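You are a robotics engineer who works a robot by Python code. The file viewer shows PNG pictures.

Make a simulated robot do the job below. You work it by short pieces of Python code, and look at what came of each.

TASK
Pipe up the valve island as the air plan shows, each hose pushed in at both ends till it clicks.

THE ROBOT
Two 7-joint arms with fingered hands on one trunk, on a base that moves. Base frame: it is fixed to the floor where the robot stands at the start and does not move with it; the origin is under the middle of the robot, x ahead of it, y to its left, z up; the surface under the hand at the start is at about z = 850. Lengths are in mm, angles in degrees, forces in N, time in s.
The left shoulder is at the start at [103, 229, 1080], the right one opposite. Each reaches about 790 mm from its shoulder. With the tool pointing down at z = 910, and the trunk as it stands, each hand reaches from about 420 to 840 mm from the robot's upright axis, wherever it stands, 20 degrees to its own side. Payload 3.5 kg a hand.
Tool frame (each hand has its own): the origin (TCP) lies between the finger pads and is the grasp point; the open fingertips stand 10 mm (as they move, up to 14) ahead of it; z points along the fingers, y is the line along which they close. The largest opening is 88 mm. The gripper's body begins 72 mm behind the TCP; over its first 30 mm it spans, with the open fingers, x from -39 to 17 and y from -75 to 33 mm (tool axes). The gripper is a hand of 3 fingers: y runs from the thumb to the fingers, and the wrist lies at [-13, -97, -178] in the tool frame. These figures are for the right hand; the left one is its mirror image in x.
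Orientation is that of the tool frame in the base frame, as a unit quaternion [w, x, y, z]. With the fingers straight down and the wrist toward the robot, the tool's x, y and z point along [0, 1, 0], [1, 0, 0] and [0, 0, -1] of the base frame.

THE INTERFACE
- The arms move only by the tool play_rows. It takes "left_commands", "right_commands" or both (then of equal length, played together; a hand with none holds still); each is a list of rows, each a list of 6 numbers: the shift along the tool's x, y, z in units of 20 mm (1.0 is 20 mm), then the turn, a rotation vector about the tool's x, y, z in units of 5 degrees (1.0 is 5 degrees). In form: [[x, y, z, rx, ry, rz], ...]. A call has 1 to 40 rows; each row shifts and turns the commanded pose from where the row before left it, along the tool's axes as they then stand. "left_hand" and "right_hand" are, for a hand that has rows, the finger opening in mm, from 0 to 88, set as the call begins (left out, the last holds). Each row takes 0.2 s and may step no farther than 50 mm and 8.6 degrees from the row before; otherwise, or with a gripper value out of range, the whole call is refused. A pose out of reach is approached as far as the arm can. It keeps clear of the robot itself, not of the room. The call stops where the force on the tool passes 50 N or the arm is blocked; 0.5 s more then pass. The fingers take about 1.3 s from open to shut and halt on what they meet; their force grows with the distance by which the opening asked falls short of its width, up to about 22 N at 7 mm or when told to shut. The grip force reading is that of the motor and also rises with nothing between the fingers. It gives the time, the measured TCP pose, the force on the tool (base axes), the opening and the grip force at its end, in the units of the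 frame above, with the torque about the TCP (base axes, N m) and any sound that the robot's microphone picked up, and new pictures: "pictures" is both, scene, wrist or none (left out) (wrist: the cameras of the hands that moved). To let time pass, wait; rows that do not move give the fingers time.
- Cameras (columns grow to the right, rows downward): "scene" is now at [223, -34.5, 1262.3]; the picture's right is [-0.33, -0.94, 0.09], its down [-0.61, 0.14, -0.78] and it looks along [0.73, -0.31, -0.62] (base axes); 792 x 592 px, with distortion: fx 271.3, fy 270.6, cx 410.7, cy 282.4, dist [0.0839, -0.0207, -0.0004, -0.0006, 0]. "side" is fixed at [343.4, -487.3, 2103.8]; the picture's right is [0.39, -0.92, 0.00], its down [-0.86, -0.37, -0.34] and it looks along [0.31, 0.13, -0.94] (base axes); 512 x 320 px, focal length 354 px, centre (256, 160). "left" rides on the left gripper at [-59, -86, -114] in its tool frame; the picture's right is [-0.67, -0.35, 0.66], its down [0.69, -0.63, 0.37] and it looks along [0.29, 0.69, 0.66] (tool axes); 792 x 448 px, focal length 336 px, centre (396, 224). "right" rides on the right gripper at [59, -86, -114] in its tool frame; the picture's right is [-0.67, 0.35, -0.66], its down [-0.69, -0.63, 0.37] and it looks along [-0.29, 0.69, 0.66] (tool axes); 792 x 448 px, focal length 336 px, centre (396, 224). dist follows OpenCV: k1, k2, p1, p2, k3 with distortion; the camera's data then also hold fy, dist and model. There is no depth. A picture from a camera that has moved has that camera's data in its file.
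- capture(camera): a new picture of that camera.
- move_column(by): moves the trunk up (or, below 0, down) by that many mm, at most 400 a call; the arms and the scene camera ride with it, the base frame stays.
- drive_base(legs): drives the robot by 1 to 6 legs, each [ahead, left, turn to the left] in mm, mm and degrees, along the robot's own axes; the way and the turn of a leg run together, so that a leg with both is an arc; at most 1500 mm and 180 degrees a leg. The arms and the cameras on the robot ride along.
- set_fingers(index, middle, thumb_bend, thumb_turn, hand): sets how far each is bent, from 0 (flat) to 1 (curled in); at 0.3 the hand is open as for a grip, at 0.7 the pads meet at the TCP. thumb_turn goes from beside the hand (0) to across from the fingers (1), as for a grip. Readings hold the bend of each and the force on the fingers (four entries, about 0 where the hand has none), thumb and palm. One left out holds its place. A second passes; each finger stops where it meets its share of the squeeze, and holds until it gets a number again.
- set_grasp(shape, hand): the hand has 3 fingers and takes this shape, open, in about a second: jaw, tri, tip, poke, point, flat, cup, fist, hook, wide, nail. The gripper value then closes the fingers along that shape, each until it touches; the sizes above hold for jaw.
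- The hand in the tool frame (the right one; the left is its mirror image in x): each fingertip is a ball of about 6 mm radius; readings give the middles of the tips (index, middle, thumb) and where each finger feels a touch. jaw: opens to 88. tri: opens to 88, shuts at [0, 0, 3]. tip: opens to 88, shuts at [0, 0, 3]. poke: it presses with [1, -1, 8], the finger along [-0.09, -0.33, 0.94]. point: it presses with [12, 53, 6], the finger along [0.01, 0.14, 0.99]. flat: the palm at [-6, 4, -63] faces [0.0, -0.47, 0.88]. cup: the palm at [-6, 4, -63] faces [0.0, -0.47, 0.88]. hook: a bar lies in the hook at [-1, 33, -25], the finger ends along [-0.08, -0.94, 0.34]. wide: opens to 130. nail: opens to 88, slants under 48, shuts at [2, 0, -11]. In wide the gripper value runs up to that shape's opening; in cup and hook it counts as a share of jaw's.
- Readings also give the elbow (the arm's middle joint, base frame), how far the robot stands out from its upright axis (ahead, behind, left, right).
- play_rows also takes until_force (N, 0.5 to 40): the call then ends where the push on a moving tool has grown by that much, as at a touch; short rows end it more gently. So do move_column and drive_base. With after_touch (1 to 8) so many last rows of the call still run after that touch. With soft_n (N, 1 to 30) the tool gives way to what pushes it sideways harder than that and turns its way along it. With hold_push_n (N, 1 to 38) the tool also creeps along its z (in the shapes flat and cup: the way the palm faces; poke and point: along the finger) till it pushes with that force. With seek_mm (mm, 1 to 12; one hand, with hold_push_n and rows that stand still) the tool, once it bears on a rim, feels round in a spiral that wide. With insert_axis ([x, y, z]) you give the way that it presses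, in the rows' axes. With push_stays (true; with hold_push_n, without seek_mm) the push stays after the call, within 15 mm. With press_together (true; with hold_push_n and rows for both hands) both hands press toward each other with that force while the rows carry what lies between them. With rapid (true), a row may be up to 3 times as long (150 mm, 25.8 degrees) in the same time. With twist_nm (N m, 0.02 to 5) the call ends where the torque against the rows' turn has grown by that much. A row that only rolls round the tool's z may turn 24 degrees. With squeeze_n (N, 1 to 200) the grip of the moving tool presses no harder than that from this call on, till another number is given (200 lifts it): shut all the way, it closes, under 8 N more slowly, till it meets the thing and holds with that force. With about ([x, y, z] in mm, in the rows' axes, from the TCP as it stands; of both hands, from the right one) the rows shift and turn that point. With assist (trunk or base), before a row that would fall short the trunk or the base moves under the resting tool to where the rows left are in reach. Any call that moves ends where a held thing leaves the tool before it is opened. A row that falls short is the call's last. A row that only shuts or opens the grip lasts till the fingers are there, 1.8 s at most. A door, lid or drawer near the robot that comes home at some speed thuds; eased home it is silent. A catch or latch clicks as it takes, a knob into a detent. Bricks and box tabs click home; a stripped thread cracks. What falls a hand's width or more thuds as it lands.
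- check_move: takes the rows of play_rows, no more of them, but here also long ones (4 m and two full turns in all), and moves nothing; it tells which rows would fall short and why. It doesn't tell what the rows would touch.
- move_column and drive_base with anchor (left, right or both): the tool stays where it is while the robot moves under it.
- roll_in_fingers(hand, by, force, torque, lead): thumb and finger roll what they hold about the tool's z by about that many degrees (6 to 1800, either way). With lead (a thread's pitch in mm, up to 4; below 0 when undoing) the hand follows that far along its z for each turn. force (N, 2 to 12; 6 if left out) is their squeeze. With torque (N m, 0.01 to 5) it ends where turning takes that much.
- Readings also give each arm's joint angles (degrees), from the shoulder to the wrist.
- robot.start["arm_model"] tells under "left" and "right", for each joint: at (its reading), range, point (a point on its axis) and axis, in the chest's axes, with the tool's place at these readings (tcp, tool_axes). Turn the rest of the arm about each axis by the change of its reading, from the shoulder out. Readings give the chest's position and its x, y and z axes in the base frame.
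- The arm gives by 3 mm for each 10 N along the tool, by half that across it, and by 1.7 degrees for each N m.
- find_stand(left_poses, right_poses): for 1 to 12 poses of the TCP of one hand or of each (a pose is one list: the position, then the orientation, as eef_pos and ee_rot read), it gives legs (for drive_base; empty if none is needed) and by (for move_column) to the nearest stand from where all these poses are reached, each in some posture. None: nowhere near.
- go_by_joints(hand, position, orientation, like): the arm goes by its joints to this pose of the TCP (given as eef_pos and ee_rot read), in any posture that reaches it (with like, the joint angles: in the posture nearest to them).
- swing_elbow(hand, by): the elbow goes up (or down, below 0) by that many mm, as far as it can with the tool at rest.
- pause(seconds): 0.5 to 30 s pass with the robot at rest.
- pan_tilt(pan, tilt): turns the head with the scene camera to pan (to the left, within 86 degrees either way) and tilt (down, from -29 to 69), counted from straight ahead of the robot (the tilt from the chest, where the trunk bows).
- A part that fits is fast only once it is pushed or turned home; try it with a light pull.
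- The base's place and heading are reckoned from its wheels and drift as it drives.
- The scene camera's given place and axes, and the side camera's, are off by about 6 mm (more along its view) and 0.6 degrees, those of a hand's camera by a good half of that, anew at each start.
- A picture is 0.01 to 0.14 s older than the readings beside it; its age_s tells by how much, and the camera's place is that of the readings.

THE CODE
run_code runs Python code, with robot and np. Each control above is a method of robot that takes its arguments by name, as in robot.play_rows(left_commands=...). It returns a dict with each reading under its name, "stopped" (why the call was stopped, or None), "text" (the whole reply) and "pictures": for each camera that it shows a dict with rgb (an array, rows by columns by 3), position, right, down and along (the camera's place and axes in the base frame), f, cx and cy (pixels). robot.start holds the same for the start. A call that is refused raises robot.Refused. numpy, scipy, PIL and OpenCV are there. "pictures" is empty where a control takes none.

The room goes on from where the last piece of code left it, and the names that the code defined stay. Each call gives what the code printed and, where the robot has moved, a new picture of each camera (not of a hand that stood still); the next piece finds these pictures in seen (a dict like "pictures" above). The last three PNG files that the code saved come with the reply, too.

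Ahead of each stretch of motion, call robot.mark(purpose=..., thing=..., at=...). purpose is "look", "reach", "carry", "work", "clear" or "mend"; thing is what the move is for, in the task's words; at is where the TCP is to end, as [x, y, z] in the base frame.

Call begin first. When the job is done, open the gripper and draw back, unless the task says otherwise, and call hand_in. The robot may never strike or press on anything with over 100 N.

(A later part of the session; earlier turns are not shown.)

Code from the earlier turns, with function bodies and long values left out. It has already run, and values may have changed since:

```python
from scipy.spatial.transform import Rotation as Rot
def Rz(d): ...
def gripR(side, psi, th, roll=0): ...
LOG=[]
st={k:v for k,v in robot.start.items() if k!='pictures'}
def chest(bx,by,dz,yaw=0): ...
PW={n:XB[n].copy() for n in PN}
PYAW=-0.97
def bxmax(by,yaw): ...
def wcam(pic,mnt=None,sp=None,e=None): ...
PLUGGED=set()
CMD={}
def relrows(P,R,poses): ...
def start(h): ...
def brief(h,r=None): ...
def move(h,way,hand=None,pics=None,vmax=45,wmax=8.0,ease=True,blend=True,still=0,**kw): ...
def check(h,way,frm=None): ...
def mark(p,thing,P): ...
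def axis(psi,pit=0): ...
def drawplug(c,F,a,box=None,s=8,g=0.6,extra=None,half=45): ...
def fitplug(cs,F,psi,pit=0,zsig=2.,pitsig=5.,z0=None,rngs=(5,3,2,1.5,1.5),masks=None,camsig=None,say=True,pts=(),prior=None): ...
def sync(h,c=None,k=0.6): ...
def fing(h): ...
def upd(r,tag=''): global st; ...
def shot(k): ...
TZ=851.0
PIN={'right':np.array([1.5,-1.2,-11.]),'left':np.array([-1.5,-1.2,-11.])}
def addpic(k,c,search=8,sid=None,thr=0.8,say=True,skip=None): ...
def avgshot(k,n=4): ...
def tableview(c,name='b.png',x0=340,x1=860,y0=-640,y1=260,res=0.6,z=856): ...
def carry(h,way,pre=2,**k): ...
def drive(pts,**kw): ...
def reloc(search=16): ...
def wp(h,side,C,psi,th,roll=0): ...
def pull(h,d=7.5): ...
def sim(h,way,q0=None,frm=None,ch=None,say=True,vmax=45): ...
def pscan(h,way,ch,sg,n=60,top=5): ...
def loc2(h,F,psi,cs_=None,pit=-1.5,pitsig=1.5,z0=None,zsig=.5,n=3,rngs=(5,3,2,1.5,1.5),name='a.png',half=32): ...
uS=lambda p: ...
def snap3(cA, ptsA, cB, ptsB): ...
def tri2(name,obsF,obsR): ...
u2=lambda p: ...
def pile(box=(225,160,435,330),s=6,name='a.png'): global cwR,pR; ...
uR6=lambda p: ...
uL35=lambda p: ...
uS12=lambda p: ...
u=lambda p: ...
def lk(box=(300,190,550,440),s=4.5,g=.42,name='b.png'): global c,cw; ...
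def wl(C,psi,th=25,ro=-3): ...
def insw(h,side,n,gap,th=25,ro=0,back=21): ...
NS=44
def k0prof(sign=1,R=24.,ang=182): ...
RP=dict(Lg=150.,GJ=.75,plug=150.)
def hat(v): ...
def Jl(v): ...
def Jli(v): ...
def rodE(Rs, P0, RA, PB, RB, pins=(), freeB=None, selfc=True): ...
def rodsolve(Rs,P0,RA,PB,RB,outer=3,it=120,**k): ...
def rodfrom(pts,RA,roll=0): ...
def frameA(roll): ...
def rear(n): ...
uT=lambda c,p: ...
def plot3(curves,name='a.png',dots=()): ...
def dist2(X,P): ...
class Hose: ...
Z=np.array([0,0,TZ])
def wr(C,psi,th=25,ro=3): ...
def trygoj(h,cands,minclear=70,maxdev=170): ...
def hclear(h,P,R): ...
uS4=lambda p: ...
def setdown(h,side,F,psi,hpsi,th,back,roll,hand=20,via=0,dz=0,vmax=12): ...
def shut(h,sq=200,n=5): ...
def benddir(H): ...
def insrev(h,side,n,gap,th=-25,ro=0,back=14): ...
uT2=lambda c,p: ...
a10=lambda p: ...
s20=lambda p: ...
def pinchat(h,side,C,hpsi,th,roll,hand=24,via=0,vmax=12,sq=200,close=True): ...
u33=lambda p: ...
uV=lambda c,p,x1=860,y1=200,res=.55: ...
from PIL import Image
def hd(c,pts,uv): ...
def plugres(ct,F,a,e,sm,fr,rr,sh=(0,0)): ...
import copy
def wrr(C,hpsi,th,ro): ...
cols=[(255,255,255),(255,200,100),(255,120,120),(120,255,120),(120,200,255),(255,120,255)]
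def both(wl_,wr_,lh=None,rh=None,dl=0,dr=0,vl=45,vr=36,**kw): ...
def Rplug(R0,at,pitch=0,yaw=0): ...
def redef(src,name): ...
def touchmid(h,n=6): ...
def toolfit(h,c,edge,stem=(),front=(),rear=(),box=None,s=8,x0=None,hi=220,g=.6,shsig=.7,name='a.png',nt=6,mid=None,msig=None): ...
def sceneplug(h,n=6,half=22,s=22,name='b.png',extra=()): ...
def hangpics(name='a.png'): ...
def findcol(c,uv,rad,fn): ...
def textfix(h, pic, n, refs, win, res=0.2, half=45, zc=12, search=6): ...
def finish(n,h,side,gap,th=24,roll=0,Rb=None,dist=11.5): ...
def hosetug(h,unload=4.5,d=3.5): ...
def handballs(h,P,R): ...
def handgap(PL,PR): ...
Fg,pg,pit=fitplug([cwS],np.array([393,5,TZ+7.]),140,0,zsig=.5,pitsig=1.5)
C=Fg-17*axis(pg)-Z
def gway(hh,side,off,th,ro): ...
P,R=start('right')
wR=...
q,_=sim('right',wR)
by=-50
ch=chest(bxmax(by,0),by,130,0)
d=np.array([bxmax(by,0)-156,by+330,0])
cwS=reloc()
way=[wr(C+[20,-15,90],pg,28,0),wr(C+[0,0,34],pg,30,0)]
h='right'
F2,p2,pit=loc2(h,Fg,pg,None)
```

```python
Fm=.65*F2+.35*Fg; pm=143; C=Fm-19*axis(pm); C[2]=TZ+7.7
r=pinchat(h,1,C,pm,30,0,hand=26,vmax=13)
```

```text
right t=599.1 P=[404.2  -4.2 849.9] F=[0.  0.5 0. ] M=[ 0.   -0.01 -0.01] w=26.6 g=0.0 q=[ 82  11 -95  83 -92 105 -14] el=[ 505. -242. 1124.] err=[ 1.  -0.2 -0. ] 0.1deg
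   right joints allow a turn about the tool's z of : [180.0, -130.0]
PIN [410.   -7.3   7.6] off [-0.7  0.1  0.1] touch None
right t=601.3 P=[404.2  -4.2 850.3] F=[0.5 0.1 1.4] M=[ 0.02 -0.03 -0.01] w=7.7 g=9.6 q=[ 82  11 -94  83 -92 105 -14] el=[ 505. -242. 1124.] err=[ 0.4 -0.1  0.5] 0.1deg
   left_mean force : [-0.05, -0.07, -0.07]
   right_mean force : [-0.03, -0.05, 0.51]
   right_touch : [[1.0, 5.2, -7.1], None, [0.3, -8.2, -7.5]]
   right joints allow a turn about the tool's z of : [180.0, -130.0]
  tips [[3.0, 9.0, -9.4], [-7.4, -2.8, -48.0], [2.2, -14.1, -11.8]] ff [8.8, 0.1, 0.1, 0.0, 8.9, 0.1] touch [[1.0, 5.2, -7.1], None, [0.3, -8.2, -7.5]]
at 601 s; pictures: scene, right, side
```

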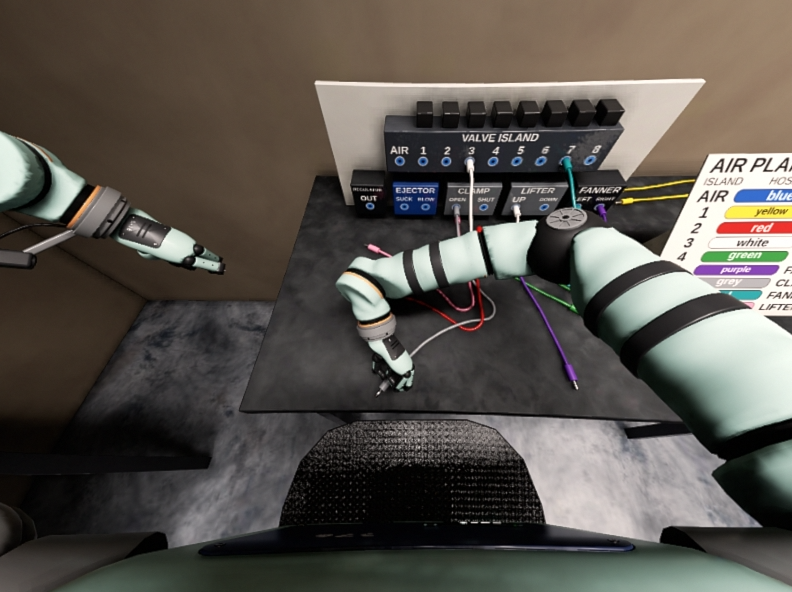

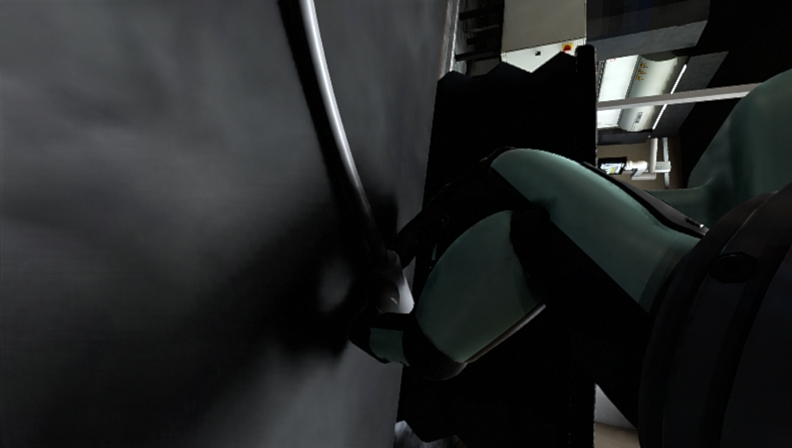

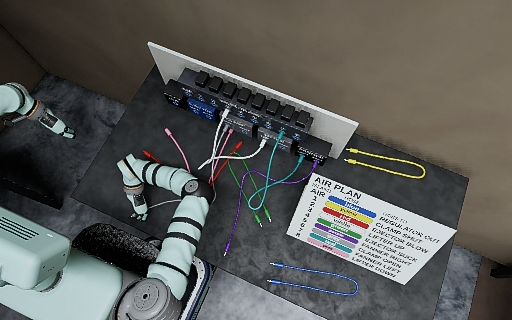

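```python
def touchdown(h,hand=None,depth=6,uf=2.0,lift=0.):
    P,R=start(h); k=int(np.ceil(depth/1.5)); pts=[(P-[0,0,depth*i/k],R) for i in range(1,k+1)]
    a={h+'_commands':([[0]*6] if hand else [])+relrows(P,R,pts)}
    if hand: a[h+'_hand']=hand
    r=upd(robot.play_rows(**a,until_force=uf)); CMD.pop(h,None)
    P,R=sync(h,shot(h),1.0); print('stopped' if r['stopped'] else 'NO TOUCH','PIN',(P+R@PIN[h]-Z).round(1),'F',st[h+'_ft_force']); return r
r=upd(robot.play_rows(right_commands=[[0]*6]*2,right_hand=15))
r=touchdown(h,depth=4.5)
r=shut(h,200,4)
```

```text
stopped PIN [410.4  -6.5   6.9] F [-0.6, 0.2, 0.4]
right t=605.2 P=[403.9  -3.  850.2] F=[ 0.6 -0.3  0.7] M=[-0.01  0.   -0.02] w=9.8 g=9.7 q=[ 82  11 -95  83 -92 105 -14] el=[ 507. -238. 1124.] err=[-0.4  0.4  1.1] 0.0deg
   left_mean force : [-0.09, 0.07, 0.14]
   right_mean force : [0.09, -0.1, 0.17]
   right_touch : [[1.3, 6.1, -9.9], None, [1.2, -7.8, -10.0]]
   right joints allow a turn about the tool's z of : [140.0, -130.0]
  tips [[3.5, 10.5, -11.0], [-6.5, -1.8, -46.9], [2.2, -12.0, -12.1]] ff [8.3, 0.0, 0.0, 0.0, 8.7, 0.0] touch [[1.3, 6.1, -9.9], None, [1.2, -7.8, -10.0]]
at 605 s; pictures: scene, side
```

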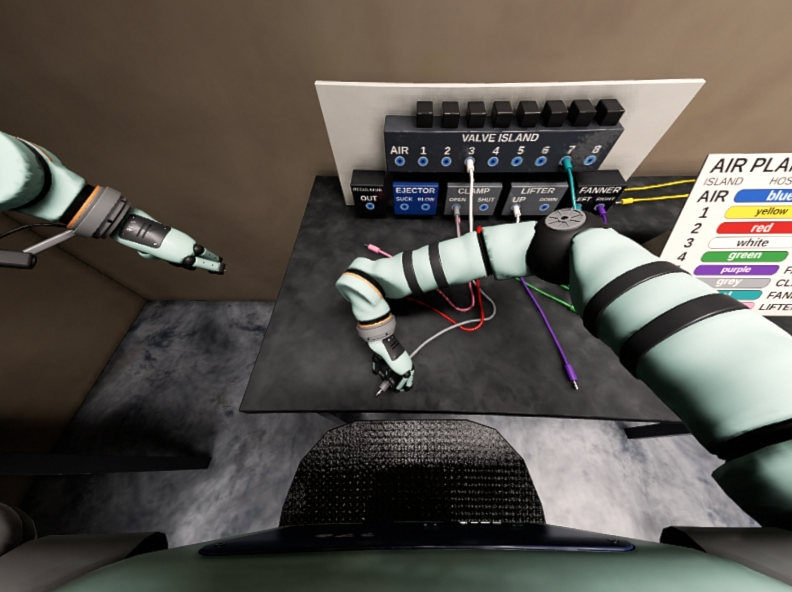

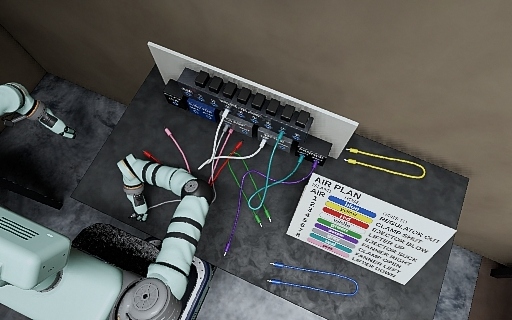

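```python
prev={}
for i,(tag,r) in enumerate(LOG):
    for hh in ('left','right'):
        if hh+'_fingertips' in r:
            t=r.get(hh+'_touch'); ff=r.get(hh+'_finger forces'); g=r[hh+'_grip_force']
            if t and t[0] and t[2] and ff[0]>2 and 15<np.linalg.norm(np.subtract(r[hh+'_fingertips'][0],r[hh+'_fingertips'][2]))<26:
                if abs(g-prev.get(hh,0))>4: print(i,tag,hh,round(r['t'],1),'g',g,'w',r[hh+'_gripper_width'],'ff',ff[0],ff[4],'touch',t[0],t[2],'tips',r[hh+'_fingertips'][0],r[hh+'_fingertips'][2],r.get(hh+'_fingers') or r.get(hh+'_finger bends') or '')
                prev[hh]=g
            else: prev[hh]=0
print([k for k in st if 'right' in k])
```

```text
6 move right 16.1 g 22.1 w 5.2 ff 18.0 22.1 touch [7.9, 7.2, 5.1] [1.3, -6.9, 2.6] tips [6.3, 9.1, 3.9] [-0.2, -9.5, 2.4] 
12  right 29.6 g 12.0 w 9.9 ff 9.9 8.4 touch [3.0, 6.6, -9.7] [2.9, -8.1, -11.6] tips [3.4, 10.0, -10.9] [1.2, -13.3, -12.2] 
13 move right 31.6 g 5.2 w 8.1 ff 4.5 4.7 touch [2.3, 4.9, -10.6] [1.5, -8.1, -11.4] tips [2.4, 8.8, -9.9] [1.4, -12.8, -11.0] 
14 move right 33.2 g 10.2 w 7.9 ff 8.8 9.0 touch [1.7, 4.9, -10.9] [2.4, -8.4, -12.0] tips [2.7, 8.2, -10.6] [2.0, -13.1, -11.9] 
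22  right 56.2 g 13.7 w 8.2 ff 10.3 11.1 touch [3.8, 5.1, -10.6] [1.8, -8.7, -12.2] tips [3.4, 8.4, -10.9] [1.8, -12.6, -11.8] 
44  left 104.1 g 9.4 w 5.6 ff 6.3 6.3 touch [-3.3, 5.0, -12.3] [-1.4, -6.4, -14.6] tips [-3.5, 5.7, -10.2] [-2.4, -10.0, -11.9] 
59  left 134.2 g 11.9 w 7.8 ff 10.1 10.2 touch [-1.9, 5.4, -11.0] [-2.5, -8.9, -11.5] tips [-3.4, 8.2, -10.2] [-1.4, -12.0, -12.2] 
60  left 137.7 g 6.8 w 6.2 ff 10.1 10.1 touch [-4.9, 4.7, -12.4] [-1.8, -8.0, -12.5] tips [-5.8, 6.9, -11.3] [-1.3, -12.5, -12.2] 
74  left 155.1 g 14.9 w 7.8 ff 15.0 14.7 touch [-1.4, 4.2, -11.5] [-2.9, -9.8, -12.5] tips [-2.8, 7.1, -10.4] [-3.2, -13.2, -12.0] 
82  left 169.2 g 13.5 w 12.1 ff 7.7 7.9 touch [-1.9, 4.9, -11.2] [-1.0, -8.5, -12.0] tips [-3.2, 9.7, -11.6] [-1.9, -12.2, -12.8] 
84  left 171.3 g 21.8 w 9.3 ff 22.8 19.1 touch [-2.1, 5.2, -10.8] [-1.9, -7.9, -11.7] tips [-3.5, 7.4, -12.0] [-2.0, -12.5, -12.4] 
87  left 176.5 g 21.7 w 8.6 ff 19.9 21.4 touch [-1.8, 5.5, -11.2] [-1.5, -8.5, -12.3] tips [-2.6, 8.3, -10.9] [-0.9, -11.6, -13.6] 
88 move left 178.4 g 10.2 w 8.3 ff 8.6 8.7 touch [-2.0, 6.2, -11.3] [-2.3, -7.3, -11.4] tips [-2.2, 9.5, -8.9] [-2.7, -11.5, -12.3] 
90  left 181.2 g 21.8 w 8.6 ff 26.4 18.6 touch [-4.2, 4.9, -10.5] [-1.8, -7.3, -13.4] tips [-3.6, 7.2, -11.5] [-0.3, -11.4, -12.7] 
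94  left 185.9 g 10.2 w 7.6 ff 7.6 7.9 touch [-1.4, 5.9, -9.9] [-1.8, -8.3, -13.7] tips [-2.5, 8.2, -10.0] [-1.3, -11.7, -13.0] 
103  left 204.2 g 22.2 w 8.7 ff 12.5 17.6 touch [-2.5, 8.8, 3.0] [-1.4, -5.9, 3.3] tips [-1.1, 10.2, 2.8] [-1.2, -8.9, 1.4] 
108  left 212.7 g 9.6 w 10.3 ff 7.3 7.0 touch [-2.8, 5.1, -10.9] [-1.9, -7.4, -13.4] tips [-2.8, 8.1, -10.9] [-1.5, -12.5, -13.4] 
111 move left 227.9 g 21.9 w 7.5 ff 20.3 20.7 touch [-1.6, 5.2, -9.8] [-1.9, -7.2, -12.0] tips [-3.2, 7.7, -10.6] [-2.3, -11.5, -11.3] 
112  left 230.1 g 9.7 w 7.1 ff 18.4 18.5 touch [-2.9, 5.3, -10.1] [-1.8, -8.8, -11.6] tips [-3.2, 7.7, -10.6] [-2.3, -11.5, -11.3] 
113  left 232.7 g 16.7 w 7.6 ff 17.2 16.6 touch [-2.0, 5.4, -9.0] [-2.9, -7.9, -12.5] tips [-4.3, 8.6, -10.9] [-2.3, -11.5, -11.3] 
114  left 234.8 g 9.5 w 7.9 ff 9.3 9.8 touch [-2.0, 5.2, -10.9] [-2.9, -9.4, -10.7] tips [-3.6, 8.0, -10.8] [-2.9, -12.9, -10.9] 
125  left 255.6 g 18.6 w 5.6 ff 14.9 14.5 touch [-2.8, 3.5, -12.5] [-1.3, -8.5, -12.5] tips [-2.5, 7.3, -10.3] [-2.4, -12.3, -11.9] 
132  left 265.5 g 5.3 w 3.3 ff 7.2 0.6 touch [1.5, 2.4, -6.1] [2.1, -7.8, -9.7] tips [-2.8, 6.8, -10.8] [-3.3, -10.4, -12.1] 
142  left 285.4 g 12.0 w 8.5 ff 10.8 10.8 touch [-2.3, 6.3, -10.7] [-1.5, -8.2, -11.7] tips [-3.1, 8.8, -9.8] [-2.5, -11.7, -11.7] 
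150  left 300.3 g 9.8 w 8.7 ff 7.2 7.2 touch [-2.1, 4.9, -10.8] [-2.3, -8.6, -11.8] tips [-3.0, 8.7, -10.5] [-2.1, -12.9, -12.0] 
174  right 349.9 g 9.9 w 4.6 ff 10.6 10.7 touch [1.7, 4.1, -5.2] [1.1, -8.8, -5.0] tips [4.2, 7.8, -9.7] [2.2, -12.7, -10.7] 
183  right 364.1 g 21.8 w 7.9 ff 19.7 20.0 touch [2.6, 5.0, -8.7] [2.1, -8.1, -11.5] tips [3.4, 7.6, -11.2] [0.0, -11.1, -11.8] 
188  left 376.7 g 10.0 w 7.5 ff 7.2 7.3 touch [-2.1, 5.6, -12.1] [-1.5, -7.5, -14.0] tips [-2.9, 7.8, -10.7] [-2.1, -12.3, -12.4] 
196  left 396.3 g 22.5 w 7.3 ff 17.5 18.1 touch [-2.7, 5.2, -9.1] [-1.6, -8.1, -9.6] tips [-3.2, 8.1, -10.3] [-2.0, -12.8, -12.0] 
209  left 421.3 g 22.0 w 7.1 ff 18.6 18.9 touch [-0.6, 5.0, -6.9] [-0.3, -8.5, -7.8] tips [-2.8, 8.2, -10.0] [-2.2, -12.9, -11.9] 
232  left 480.0 g 21.8 w 7.9 ff 19.5 19.4 touch [-1.8, 5.1, -10.4] [-2.1, -7.9, -10.9] tips [-3.2, 8.1, -10.4] [-2.1, -12.0, -12.4] 
239  left 522.8 g 3.0 w 5.7 ff 2.4 3.1 touch [-3.1, 4.2, -11.2] [-1.6, -8.8, -10.1] tips [-2.6, 7.3, -10.3] [-3.1, -11.8, -11.5] 
241  left 524.6 g 9.4 w 3.7 ff 9.7 9.0 touch [-2.1, 3.5, -11.1] [-1.4, -8.8, -11.5] tips [-2.8, 6.0, -9.7] [-2.3, -10.1, -11.9] 
243  left 528.4 g 15.7 w 3.5 ff 14.1 13.1 touch [-3.3, 3.9, -11.2] [-2.3, -8.9, -12.4] tips [-2.8, 6.0, -9.7] [-2.1, -9.9, -12.2] 
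258  right 557.2 g 22.0 w 5.4 ff 18.9 19.2 touch [2.9, 4.4, -7.1] [2.1, -9.7, -7.3] tips [3.2, 7.5, -9.8] [2.9, -13.5, -10.9] 
260  right 560.0 g 22.3 w 9.4 ff 18.0 17.7 touch [3.3, 8.1, -9.3] [3.8, -6.0, -10.2] tips [2.7, 11.1, -11.0] [3.2, -9.3, -12.0] 
277  right 601.3 g 9.6 w 7.7 ff 8.8 8.9 touch [1.0, 5.2, -7.1] [0.3, -8.2, -7.5] tips [3.0, 9.0, -9.4] [2.2, -14.1, -11.8] 
280  right 605.2 g 9.7 w 9.8 ff 8.3 8.7 touch [1.3, 6.1, -9.9] [1.2, -7.8, -10.0] tips [3.5, 10.5, -11.0] [2.2, -12.0, -12.1] 
['right_eef_pos', 'right_ee_rot', 'right_ft_force', 'right_mean force', 'right_moment', 'right_gripper_width', 'right_grip_force', 'right_shape', 'right_bend', 'right_finger forces', 'right_fingertips', 'right_touch', 'right_joint angles', 'right_elbow', "right joints allow a turn about the tool's z of"]
at 605 s; pictures: none, as the robot has not moved
```

```python
mark('carry','grey hose',insw('right',1,'6',10,22,-30,19)[0])
P,R=start(h); pts=[(P+[0,0,2],R),(P+[1,2,7],R),(P+[3,6,14],R),(P+[6,11,20],R)]
r=upd(robot.play_rows(right_commands=relrows(P,R,pts),right_hand=0,squeeze_n=200)); CMD[h]=pts[-1]; brief(h,r); fing(h)
for i in (82,83,84,108,109,110,111): print(i,LOG[i][0],[l for l in LOG[i][1]['text'].split('\n') if 'queez' in l][:2])
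print(r['text'])
```

```text
right t=606.5 P=[409.8   8.2 869.7] F=[ 0.4  0.  -0.8] M=[ 0.03 -0.01  0.02] w=9.8 g=9.6 q=[ 84  10 -93  82 -91 107 -15] el=[ 506. -232. 1133.] err=[-0.5  0.6  0.6] 0.2deg
   right_touch : [[1.7, 5.4, -10.4], None, [2.3, -7.6, -10.1]]
   right joints allow a turn about the tool's z of : [140.0, -140.0]
  tips [[3.5, 10.5, -11.0], [-6.9, -2.3, -48.8], [2.2, -12.0, -12.1]] ff [7.9, 0.0, 0.0, 0.1, 8.1, 0.0] touch [[1.7, 5.4, -10.4], None, [2.3, -7.6, -10.1]]
82  []
83  []
84  []
108  []
109  []
110 move []
111 move []
t: 606.5
left_eef_pos: [538.7, 285.4, 1010.7]
left_ee_rot: [-0.034, 0.991, -0.082, 0.104]
left_ft_force: [-0.4, 0.1, -0.8]
left_moment: [0.02, -0.02, -0.02]
left_gripper_width: 21.4
left_grip_force: 0.0
left_shape: nail
left_bend: [0.71, 0.93, 0.5, 1.0]
left_finger forces: [0.0, 0.0, 0.0, 0.0, 0.1, 0.0]
left_fingertips: [[-2.1, 17.4, -10.7], [6.7, -3.0, -40.0], [-1.3, -17.5, -10.9]]
left_joint angles: [41.6, 95.7, -41.3, 111.9, 145.9, -74.3, -63.7]
left_elbow: [260.9, 475.9, 1238.2]
right_eef_pos: [400.1, 8.2, 869.7]
right_ee_rot: [-0.08, 0.918, -0.3, -0.247]
right_ft_force: [0.4, 0.0, -0.8]
right_moment: [0.03, -0.01, 0.02]
right_gripper_width: 9.8
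right_grip_force: 9.6
right_shape: nail
right_bend: [0.74, 1.0, 0.5, 1.0]
right_finger forces: [7.9, 0.0, 0.0, 0.1, 8.1, 0.0]
right_fingertips: [[3.5, 10.5, -11.0], [-6.9, -2.3, -48.8], [2.2, -12.0, -12.1]]
right_touch: [[1.7, 5.4, -10.4], -, [2.3, -7.6, -10.1]]
right_joint angles: [84.1, 9.8, -93.2, 81.7, -91.2, 106.8, -14.7]
right_elbow: [500.2, -230.0, 1133.1]
right joints allow a turn about the tool's z of: [140.0, -140.0]
trunk travel left (down, up): [-275.0, 180.0]
robot x, y, heading: [152.0, -55.0, 1.1]
stands out: [442.0, 257.0, 601.0, 304.0]
chest position: [151.8, -54.1, 1198.8]
chest axes: [[0.9958, 0.0197, -0.0894], [-0.02, 0.9998, -0.0019], [0.0893, 0.0036, 0.996]]
head pan, tilt: [0.1, 52.0]
at 606 s; pictures: scene, right, side
```

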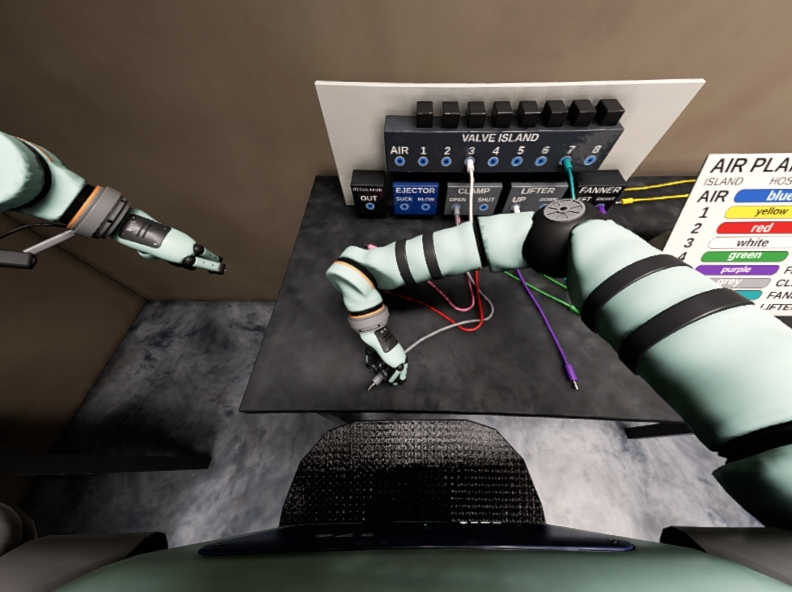

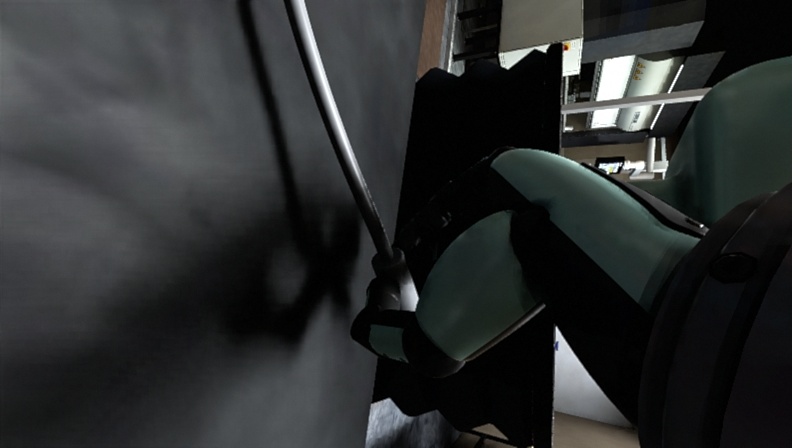

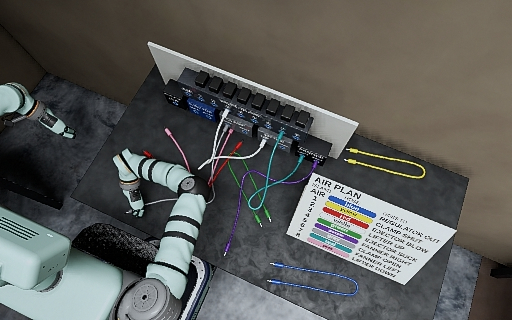

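```python
for i in list(range(81,95))+list(range(107,115))+[240,241,242,243]:
    tag,r=LOG[i]; hh='left'
    print(i,tag,round(r['t'],1),np.round(r['left_eef_pos']),'g',r[hh+'_grip_force'],'w',r[hh+'_gripper_width'],'bend',r[hh+'_bend'],'ff',r[hh+'_finger forces'][0],r[hh+'_finger forces'][4],'F',r[hh+'_ft_force'],r['stopped'] and r['stopped'][:30])
for i in (257,258,259,260,276,277,278,279,280):
    tag,r=LOG[i]; hh='right'
    print(i,tag,round(r['t'],1),'g',r[hh+'_grip_force'],'w',r[hh+'_gripper_width'],'bend',r[hh+'_bend'],'ff',r[hh+'_finger forces'][0],r[hh+'_finger forces'][4],'F',r[hh+'_ft_force'])
```

```text
81 move 168.1 [622.  26. 848.] g 0.0 w 24.9 bend [0.7, 0.93, 0.5, 1.0] ff 0.1 0.0 F [0.8, 0.4, -0.3] stopped in row 6 (left hand): 
82  169.2 [622.  26. 848.] g 13.5 w 12.1 bend [0.74, 0.94, 0.5, 1.0] ff 7.7 7.9 F [-0.7, 0.7, 0.0] None
83  170.2 [622.  26. 849.] g 9.8 w 8.6 bend [0.74, 1.0, 0.5, 1.0] ff 8.5 8.1 F [0.0, -0.4, 0.2] None
84  171.3 [621.  25. 847.] g 21.8 w 9.3 bend [0.75, 1.0, 0.5, 1.0] ff 22.8 19.1 F [-0.8, 0.8, 5.7] None
85  172.6 [621.  26. 849.] g 21.8 w 8.7 bend [0.75, 1.0, 0.5, 1.0] ff 24.7 18.9 F [0.2, 1.7, 6.0] None
86  174.6 [624.  25. 849.] g 0.0 w 19.4 bend [0.72, 1.0, 0.5, 1.0] ff 0.0 5.7 F [1.3, -0.2, 5.8] None
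87  176.5 [623.  24. 848.] g 21.7 w 8.6 bend [0.75, 1.0, 0.5, 1.0] ff 19.9 21.4 F [-1.5, -0.2, 3.1] None
88 move 178.4 [620.  41. 859.] g 10.2 w 8.3 bend [0.74, 1.0, 0.5, 1.0] ff 8.6 8.7 F [-0.2, -0.9, 0.0] None
89  179.5 [620.  41. 859.] g 10.0 w 8.3 bend [0.74, 1.0, 0.5, 1.0] ff 8.6 8.6 F [0.8, 0.2, 0.3] None
90  181.2 [621.  39. 849.] g 21.8 w 8.6 bend [0.75, 1.0, 0.5, 1.0] ff 26.4 18.6 F [1.6, 1.8, 9.3] None
91  182.2 [620.  40. 847.] g 21.5 w 8.6 bend [0.75, 1.0, 0.5, 1.0] ff 26.8 20.3 F [0.6, -1.0, 6.3] None
92  183.1 [620.  40. 846.] g 22.2 w 8.7 bend [0.75, 1.0, 0.5, 1.0] ff 27.1 20.7 F [1.0, -2.3, 5.9] None
93  184.1 [620.  40. 846.] g 22.0 w 8.6 bend [0.75, 1.0, 0.5, 1.0] ff 26.6 20.8 F [0.6, -1.3, 6.5] None
94  185.9 [610. 100. 871.] g 10.2 w 7.6 bend [0.74, 1.0, 0.5, 1.0] ff 7.6 7.9 F [0.0, 0.1, -0.4] None
107 move 211.0 [577.  48. 847.] g 0.1 w 26.3 bend [0.7, 0.93, 0.5, 1.0] ff 0.1 1.3 F [0.6, -0.7, 1.0] stopped in row 5 (left hand): 
108  212.7 [577.  48. 846.] g 9.6 w 10.3 bend [0.74, 0.98, 0.5, 1.0] ff 7.3 7.0 F [-0.2, 0.1, -0.2] None
109  217.8 [ 461. -366.  982.] g 10.2 w 7.2 bend [0.74, 1.0, 0.5, 1.0] ff 9.4 9.2 F [-0.3, 0.8, -0.3] None
110 move 224.3 [ 721. -505.  907.] g 9.3 w 7.8 bend [0.75, 1.0, 0.5, 1.0] ff 13.5 13.7 F [0.1, 0.7, -0.5] None
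111 move 227.9 [ 782. -521.  892.] g 21.9 w 7.5 bend [0.74, 1.0, 0.5, 1.0] ff 20.3 20.7 F [0.4, -0.2, -0.1] None
112  230.1 [ 786. -515.  888.] g 9.7 w 7.1 bend [0.74, 1.0, 0.5, 1.0] ff 18.4 18.5 F [-1.0, 0.2, -0.1] None
113  232.7 [ 794. -518.  890.] g 16.7 w 7.6 bend [0.74, 1.0, 0.5, 1.0] ff 17.2 16.6 F [-1.9, 0.4, 0.1] stopped in row 6 (left hand): 
114  234.8 [ 786. -513.  890.] g 9.5 w 7.9 bend [0.74, 1.0, 0.5, 1.0] ff 9.3 9.8 F [0.2, 0.8, 0.6] None
240  523.7 [ 751. -441.  862.] g 2.9 w 5.2 bend [0.75, 0.98, 0.5, 1.0] ff 2.7 2.8 F [0.0, -0.2, 0.0] None
241  524.6 [ 750. -440.  862.] g 9.4 w 3.7 bend [0.75, 1.0, 0.5, 1.0] ff 9.7 9.0 F [0.4, 0.0, -0.3] None
242 move 525.8 [ 776. -460.  893.] g 9.9 w 3.5 bend [0.75, 1.0, 0.5, 1.0] ff 9.4 8.9 F [0.4, 0.3, -1.2] None
243  528.4 [ 805. -461.  892.] g 15.7 w 3.5 bend [0.75, 1.0, 0.5, 1.0] ff 14.1 13.1 F [-1.7, -1.2, -0.9] stopped in row 9 (left hand): 
257 move 555.3 g 0.1 w 25.8 bend [0.7, 0.93, 0.5, 1.0] ff 0.0 0.1 F [0.6, -0.2, 0.7]
258  557.2 g 22.0 w 5.4 bend [0.74, 0.98, 0.5, 1.0] ff 18.9 19.2 F [-0.6, 1.6, 1.5]
259  558.5 g 0.1 w 15.9 bend [0.72, 0.93, 0.5, 1.0] ff 0.0 0.0 F [-0.1, -0.3, 2.6]
260  560.0 g 22.3 w 9.4 bend [0.74, 0.98, 0.5, 1.0] ff 18.0 17.7 F [-0.7, 1.5, 3.9]
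276 move 599.1 g 0.0 w 26.6 bend [0.69, 0.93, 0.5, 1.0] ff 0.0 0.0 F [0.0, 0.5, 0.0]
277  601.3 g 9.6 w 7.7 bend [0.74, 1.0, 0.5, 1.0] ff 8.8 8.9 F [0.5, 0.1, 1.4]
278  602.6 g 0.1 w 14.9 bend [0.72, 0.95, 0.5, 1.0] ff 0.0 0.1 F [-0.3, 1.3, 0.0]
279  603.8 g 0.1 w 15.8 bend [0.72, 0.94, 0.5, 1.0] ff 1.0 0.1 F [-0.6, 0.2, 0.4]
280  605.2 g 9.7 w 9.8 bend [0.74, 0.99, 0.5, 1.0] ff 8.3 8.7 F [0.6, -0.3, 0.7]
at 606 s; pictures: none, as the robot has not moved
```

```python
P,R=start(h); Pp=P+R@PIN[h]; E0=Pp-9*axis(143)
pts=np.array([[700,-172,25],[600,-205,8],[560,-230,4],[535,-195,4],[520,-135,10],[470,-60,10]])+Z
Hg=Hose('OPEN',180,np.vstack([pts,E0]),[(NS,E0,(2e-5,np.ones(3)))]); Hg.grab(143,0); cur=[(Hg.X.copy(),(120,120,120))]
def pivm(H):
    M=-H.M[-1]*RP['Lg']**3/1e3; return round(float(M@H.G[:,1]),1)
path=[((440,90,60),130,0,10),((470,40,200),100,-10,25),((520,-100,300),55,-35,35),((620,-270,290),10,-55,25),((730,-322,205),0,-62,8),((775,-325,177),-1,-62,0),((806,-325,177),-1,-62,0)]
for (C_,psi,ro,pit),col in zip(path,cols+[(0,255,255)]):
    X=Hg.go(np.array(C_,float)+Z-9*axis(psi,pit),psi,ro,pit,free=False).copy(); cur.append((X,col)); print(C_,psi,'mid',(X[NS//2]-Z).round(),'minz',(X[:,2].min()-TZ).round(0),benddir(Hg),'pivot',pivm(Hg))
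for ro in (-30,-45,-75,-90):
    H2=copy.deepcopy(Hg); H2.go(rear('6')-[25,0,0],-1,ro,0,free=False); print(ro,benddir(H2),pivm(H2))
plot3(cur)
```

```text
(440, 90, 60) 130 mid [ 545. -147.    2.] minz 2.0 (array([ 5.4,  2.7, -1.9]), 56) pivot -5.8
(470, 40, 200) 100 mid [ 545. -135.   11.] minz 9.0 (array([22.5, -5.5, 14.7]), 21) pivot -23.7
(520, -100, 300) 55 mid [ 542. -182.   54.] minz 51.0 (array([ 31.6, -32.3,  21.2]), 57) pivot -49.2
(620, -270, 290) 10 mid [ 556. -226.   51.] minz 46.0 (array([ 25.3, -51.8,  -2.4]), -87) pivot -25.0
(730, -322, 205) 0 mid [ 575. -249.   26.] minz 25.0 (array([ 15.6, -44.5, -17.9]), -68) pivot -3.6
(775, -325, 177) -1 mid [ 585. -265.   32.] minz 32.0 (array([  9.6, -42.7, -19.1]), -66) pivot -3.2
(806, -325, 177) -1 mid [ 598. -288.   47.] minz 45.0 (array([  8.5, -39.7, -15.2]), -69) pivot -5.3
-30 (array([  9.5, -39.4, -16.4]), -67) -25.9
-45 (array([  9.9, -40.4, -17.3]), -67) -16.4
-75 (array([  9.2, -43. , -18.7]), -67) 6.9
-90 (array([ 10.8, -42.9, -18.4]), -67) 18.4
at 606 s; pictures: a.png
```

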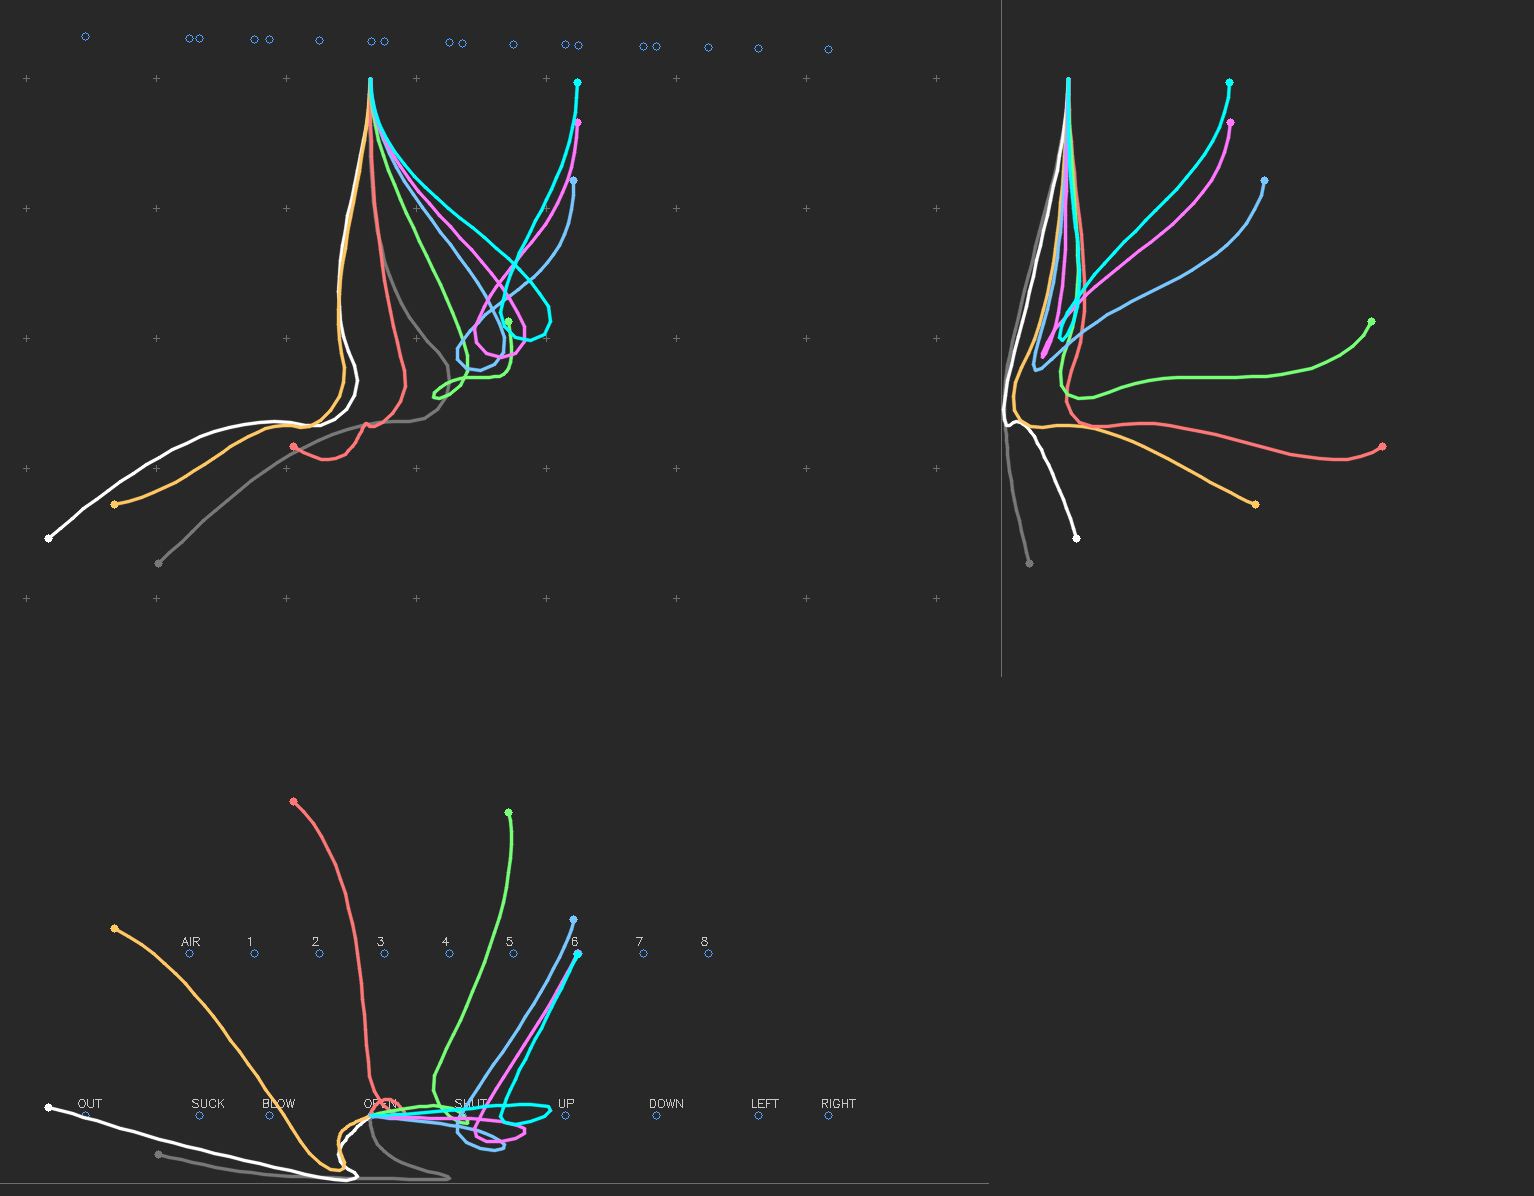

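```python
def plugpose(h,side,C,psi,ro,pit,lean,rev=False):
    # hand pose for a plug of heading psi, pitch pit, rolled by ro, that sits in the pinch with this lean
    G=Rz(psi)@Rot.from_euler('y',-pit,degrees=True).as_matrix()@Rot.from_euler('x',ro,degrees=True).as_matrix()
    R=G@(gripR(side,180,-lean,0) if rev else gripR(side,0,lean,0)); return np.array(C,float)+Z-R@PIN[h],R
Hg=Hose('OPEN',180,np.vstack([pts,E0]),[(NS,E0,(2e-5,np.ones(3)))]); Hg.grab(143,0); cur=[]
path=[((440,90,60),130,0,8),((500,70,135),105,-10,20),((590,-10,205),65,-35,25),((655,-130,258),28,-55,25),((695,-250,248),5,-60,18),((742,-322,190),0,-62,4),((762,-325,178),-1,-62,0),((806,-325,177),-1,-62,0)]
for (C_,psi,ro,pit),col in zip(path,cols+[(0,255,255),(255,255,0)]):
    X=Hg.go(np.array(C_,float)+Z-9*axis(psi,pit),psi,ro,pit,free=False).copy(); cur.append((X,col)); print(C_,psi,'mid',(X[NS//2]-Z).round(),'minz',(X[:,2].min()-TZ).round(0),benddir(Hg),'pivot',pivm(Hg))
plot3(cur)
way=[plugpose(h,1,*p_,30) for p_ in path]
print(check(h,way)); sim(h,way); print([hclear(h,*w_).min() for w_ in way])
```

```text
(440, 90, 60) 130 mid [ 545. -147.    2.] minz 2.0 (array([ 6.7,  3.7, -1.9]), 63) pivot -7.5
(500, 70, 135) 105 mid [ 545. -158.    2.] minz 2.0 (array([12.8, -0.4,  5.5]), 4) pivot -13.2
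(590, -10, 205) 65 mid [ 548. -174.    2.] minz 2.0 (array([ 23.5, -13.4,  11.2]), 50) pivot -28.6
(655, -130, 258) 28 mid [ 550. -171.   27.] minz 25.0 (array([ 25.8, -34.1,   4.6]), 82) pivot -25.6
(695, -250, 248) 5 mid [ 559. -215.   38.] minz 36.0 (array([ 18.3, -43. ,  -6.4]), -82) pivot -13.4
(742, -322, 190) 0 mid [ 577. -250.   22.] minz 22.0 (array([ 13.7, -44.6, -19.7]), -66) pivot -2.9
(762, -325, 178) -1 mid [ 581. -257.   26.] minz 26.0 (array([ 10.3, -44.1, -20.4]), -65) pivot -2.7
(806, -325, 177) -1 mid [ 598. -288.   47.] minz 45.0 (array([  8.5, -39.7, -15.2]), -69) pivot -5.3
('every row is in reach', 27)
0 q [ 86   1 -88  62 -80 106 -17] minscore 24 lim 24 arm 165 hand 50 body 106
1 q [ 91  26 -89  87 -52  67   3] minscore 31 lim 31 arm 199 hand 90 body 141
2 q [  61   36  -48  120 -137   76   70] minscore 24 lim 24 arm 160 hand 148 body 200
3 q [ 107   53  -92  125 -156   83  129] minscore 8 lim 8 arm 165 hand 188 body 160
4 q [ 124   53 -120  114 -138   76  138] minscore 14 lim 14 arm 282 hand 133 body 179
5 q [ 107   55 -110   93 -130   79  112] minscore 29 lim 29 arm 196 hand 85 body 245
6 q [ 105   51 -109   83 -124   78  104] minscore 38 lim 38 arm 168 hand 62 body 262
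7 q [ 100   45 -104   67 -123   79   94] minscore 41 lim 41 arm 133 hand 18 body 255
[np.float64(222.0), np.float64(188.0), np.float64(227.0), np.float64(188.0), np.float64(133.0), np.float64(85.0), np.float64(62.0), np.float64(18.0)]
at 606 s; pictures: scene, side, a.png
```

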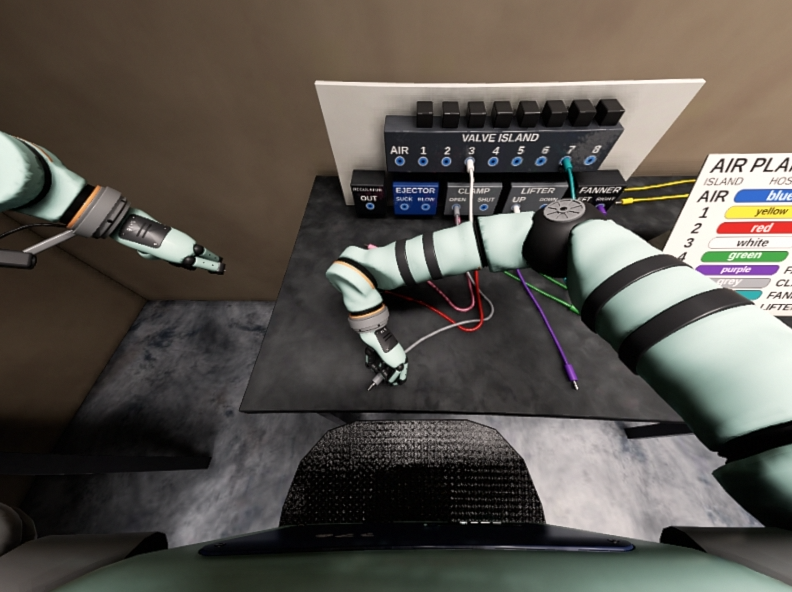

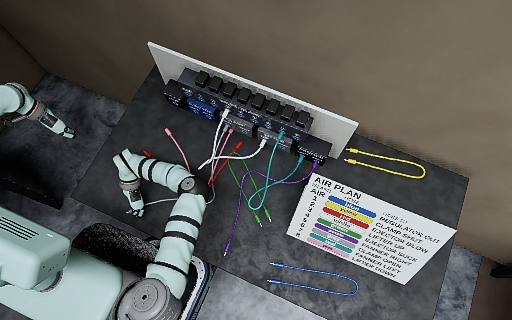

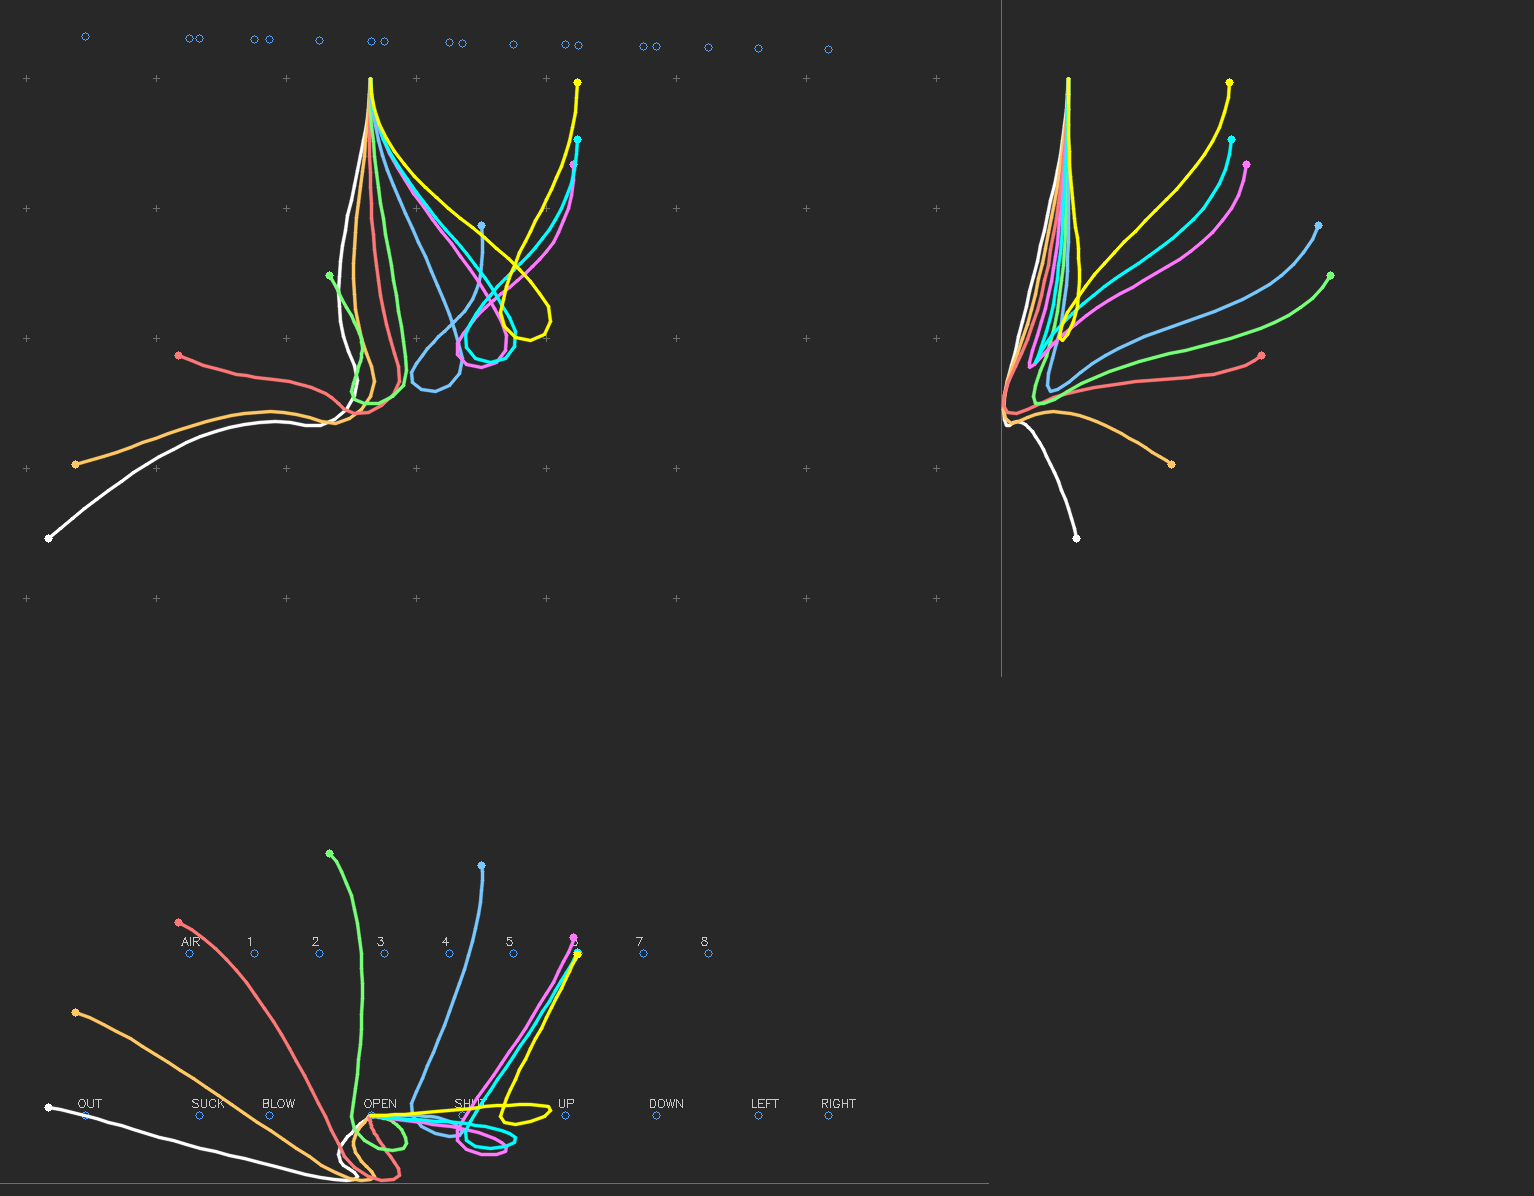

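```python
way[0]=plugpose(h,1,(452,112,60),126,0,8,30); way[1]=plugpose(h,1,(505,95,150),105,-10,20,30)
print(check(h,way)); r=carry(h,way[:2],pre=0,vmax=30)
cd=avgshot('side',3); cwD=wcam(addpic('side',cd,say=False)); tableview(cwD,'b.png',330,860,-400,260,.7,TZ+4)
cs=avgshot('scene',3); cwS=wcam(addpic('scene',cs,say=False)); tableview(cwS,'a.png',330,860,-400,260,.55,TZ+4)
```

```text
('every row is in reach', 27)
rows 10
right t=609.0 P=[502.2 102.9 994.8] F=[ 0.3 -0.1 -0.3] M=[-0.01 -0.02 -0.01] w=8.2 g=10.0 q=[ 78  18 -67  83 -82  84  12] el=[ 508. -280. 1129.] err=[-0.7 -1.3 -0.2] 0.3deg
   right_touch : [[1.8, 5.4, -12.0], None, [2.6, -7.9, -10.9]]
   right joints allow a turn about the tool's z of : [100.0, -140.0]
  tips [[3.1, 9.7, -9.9], [-7.3, -1.4, -49.9], [3.6, -11.4, -11.8]] ff [8.5, 0.1, 0.0, 0.0, 8.4, 0.0] touch [[1.8, 5.4, -12.0], None, [2.6, -7.9, -10.9]]
at 609 s; pictures: scene, right, side, b.png, a.png
```

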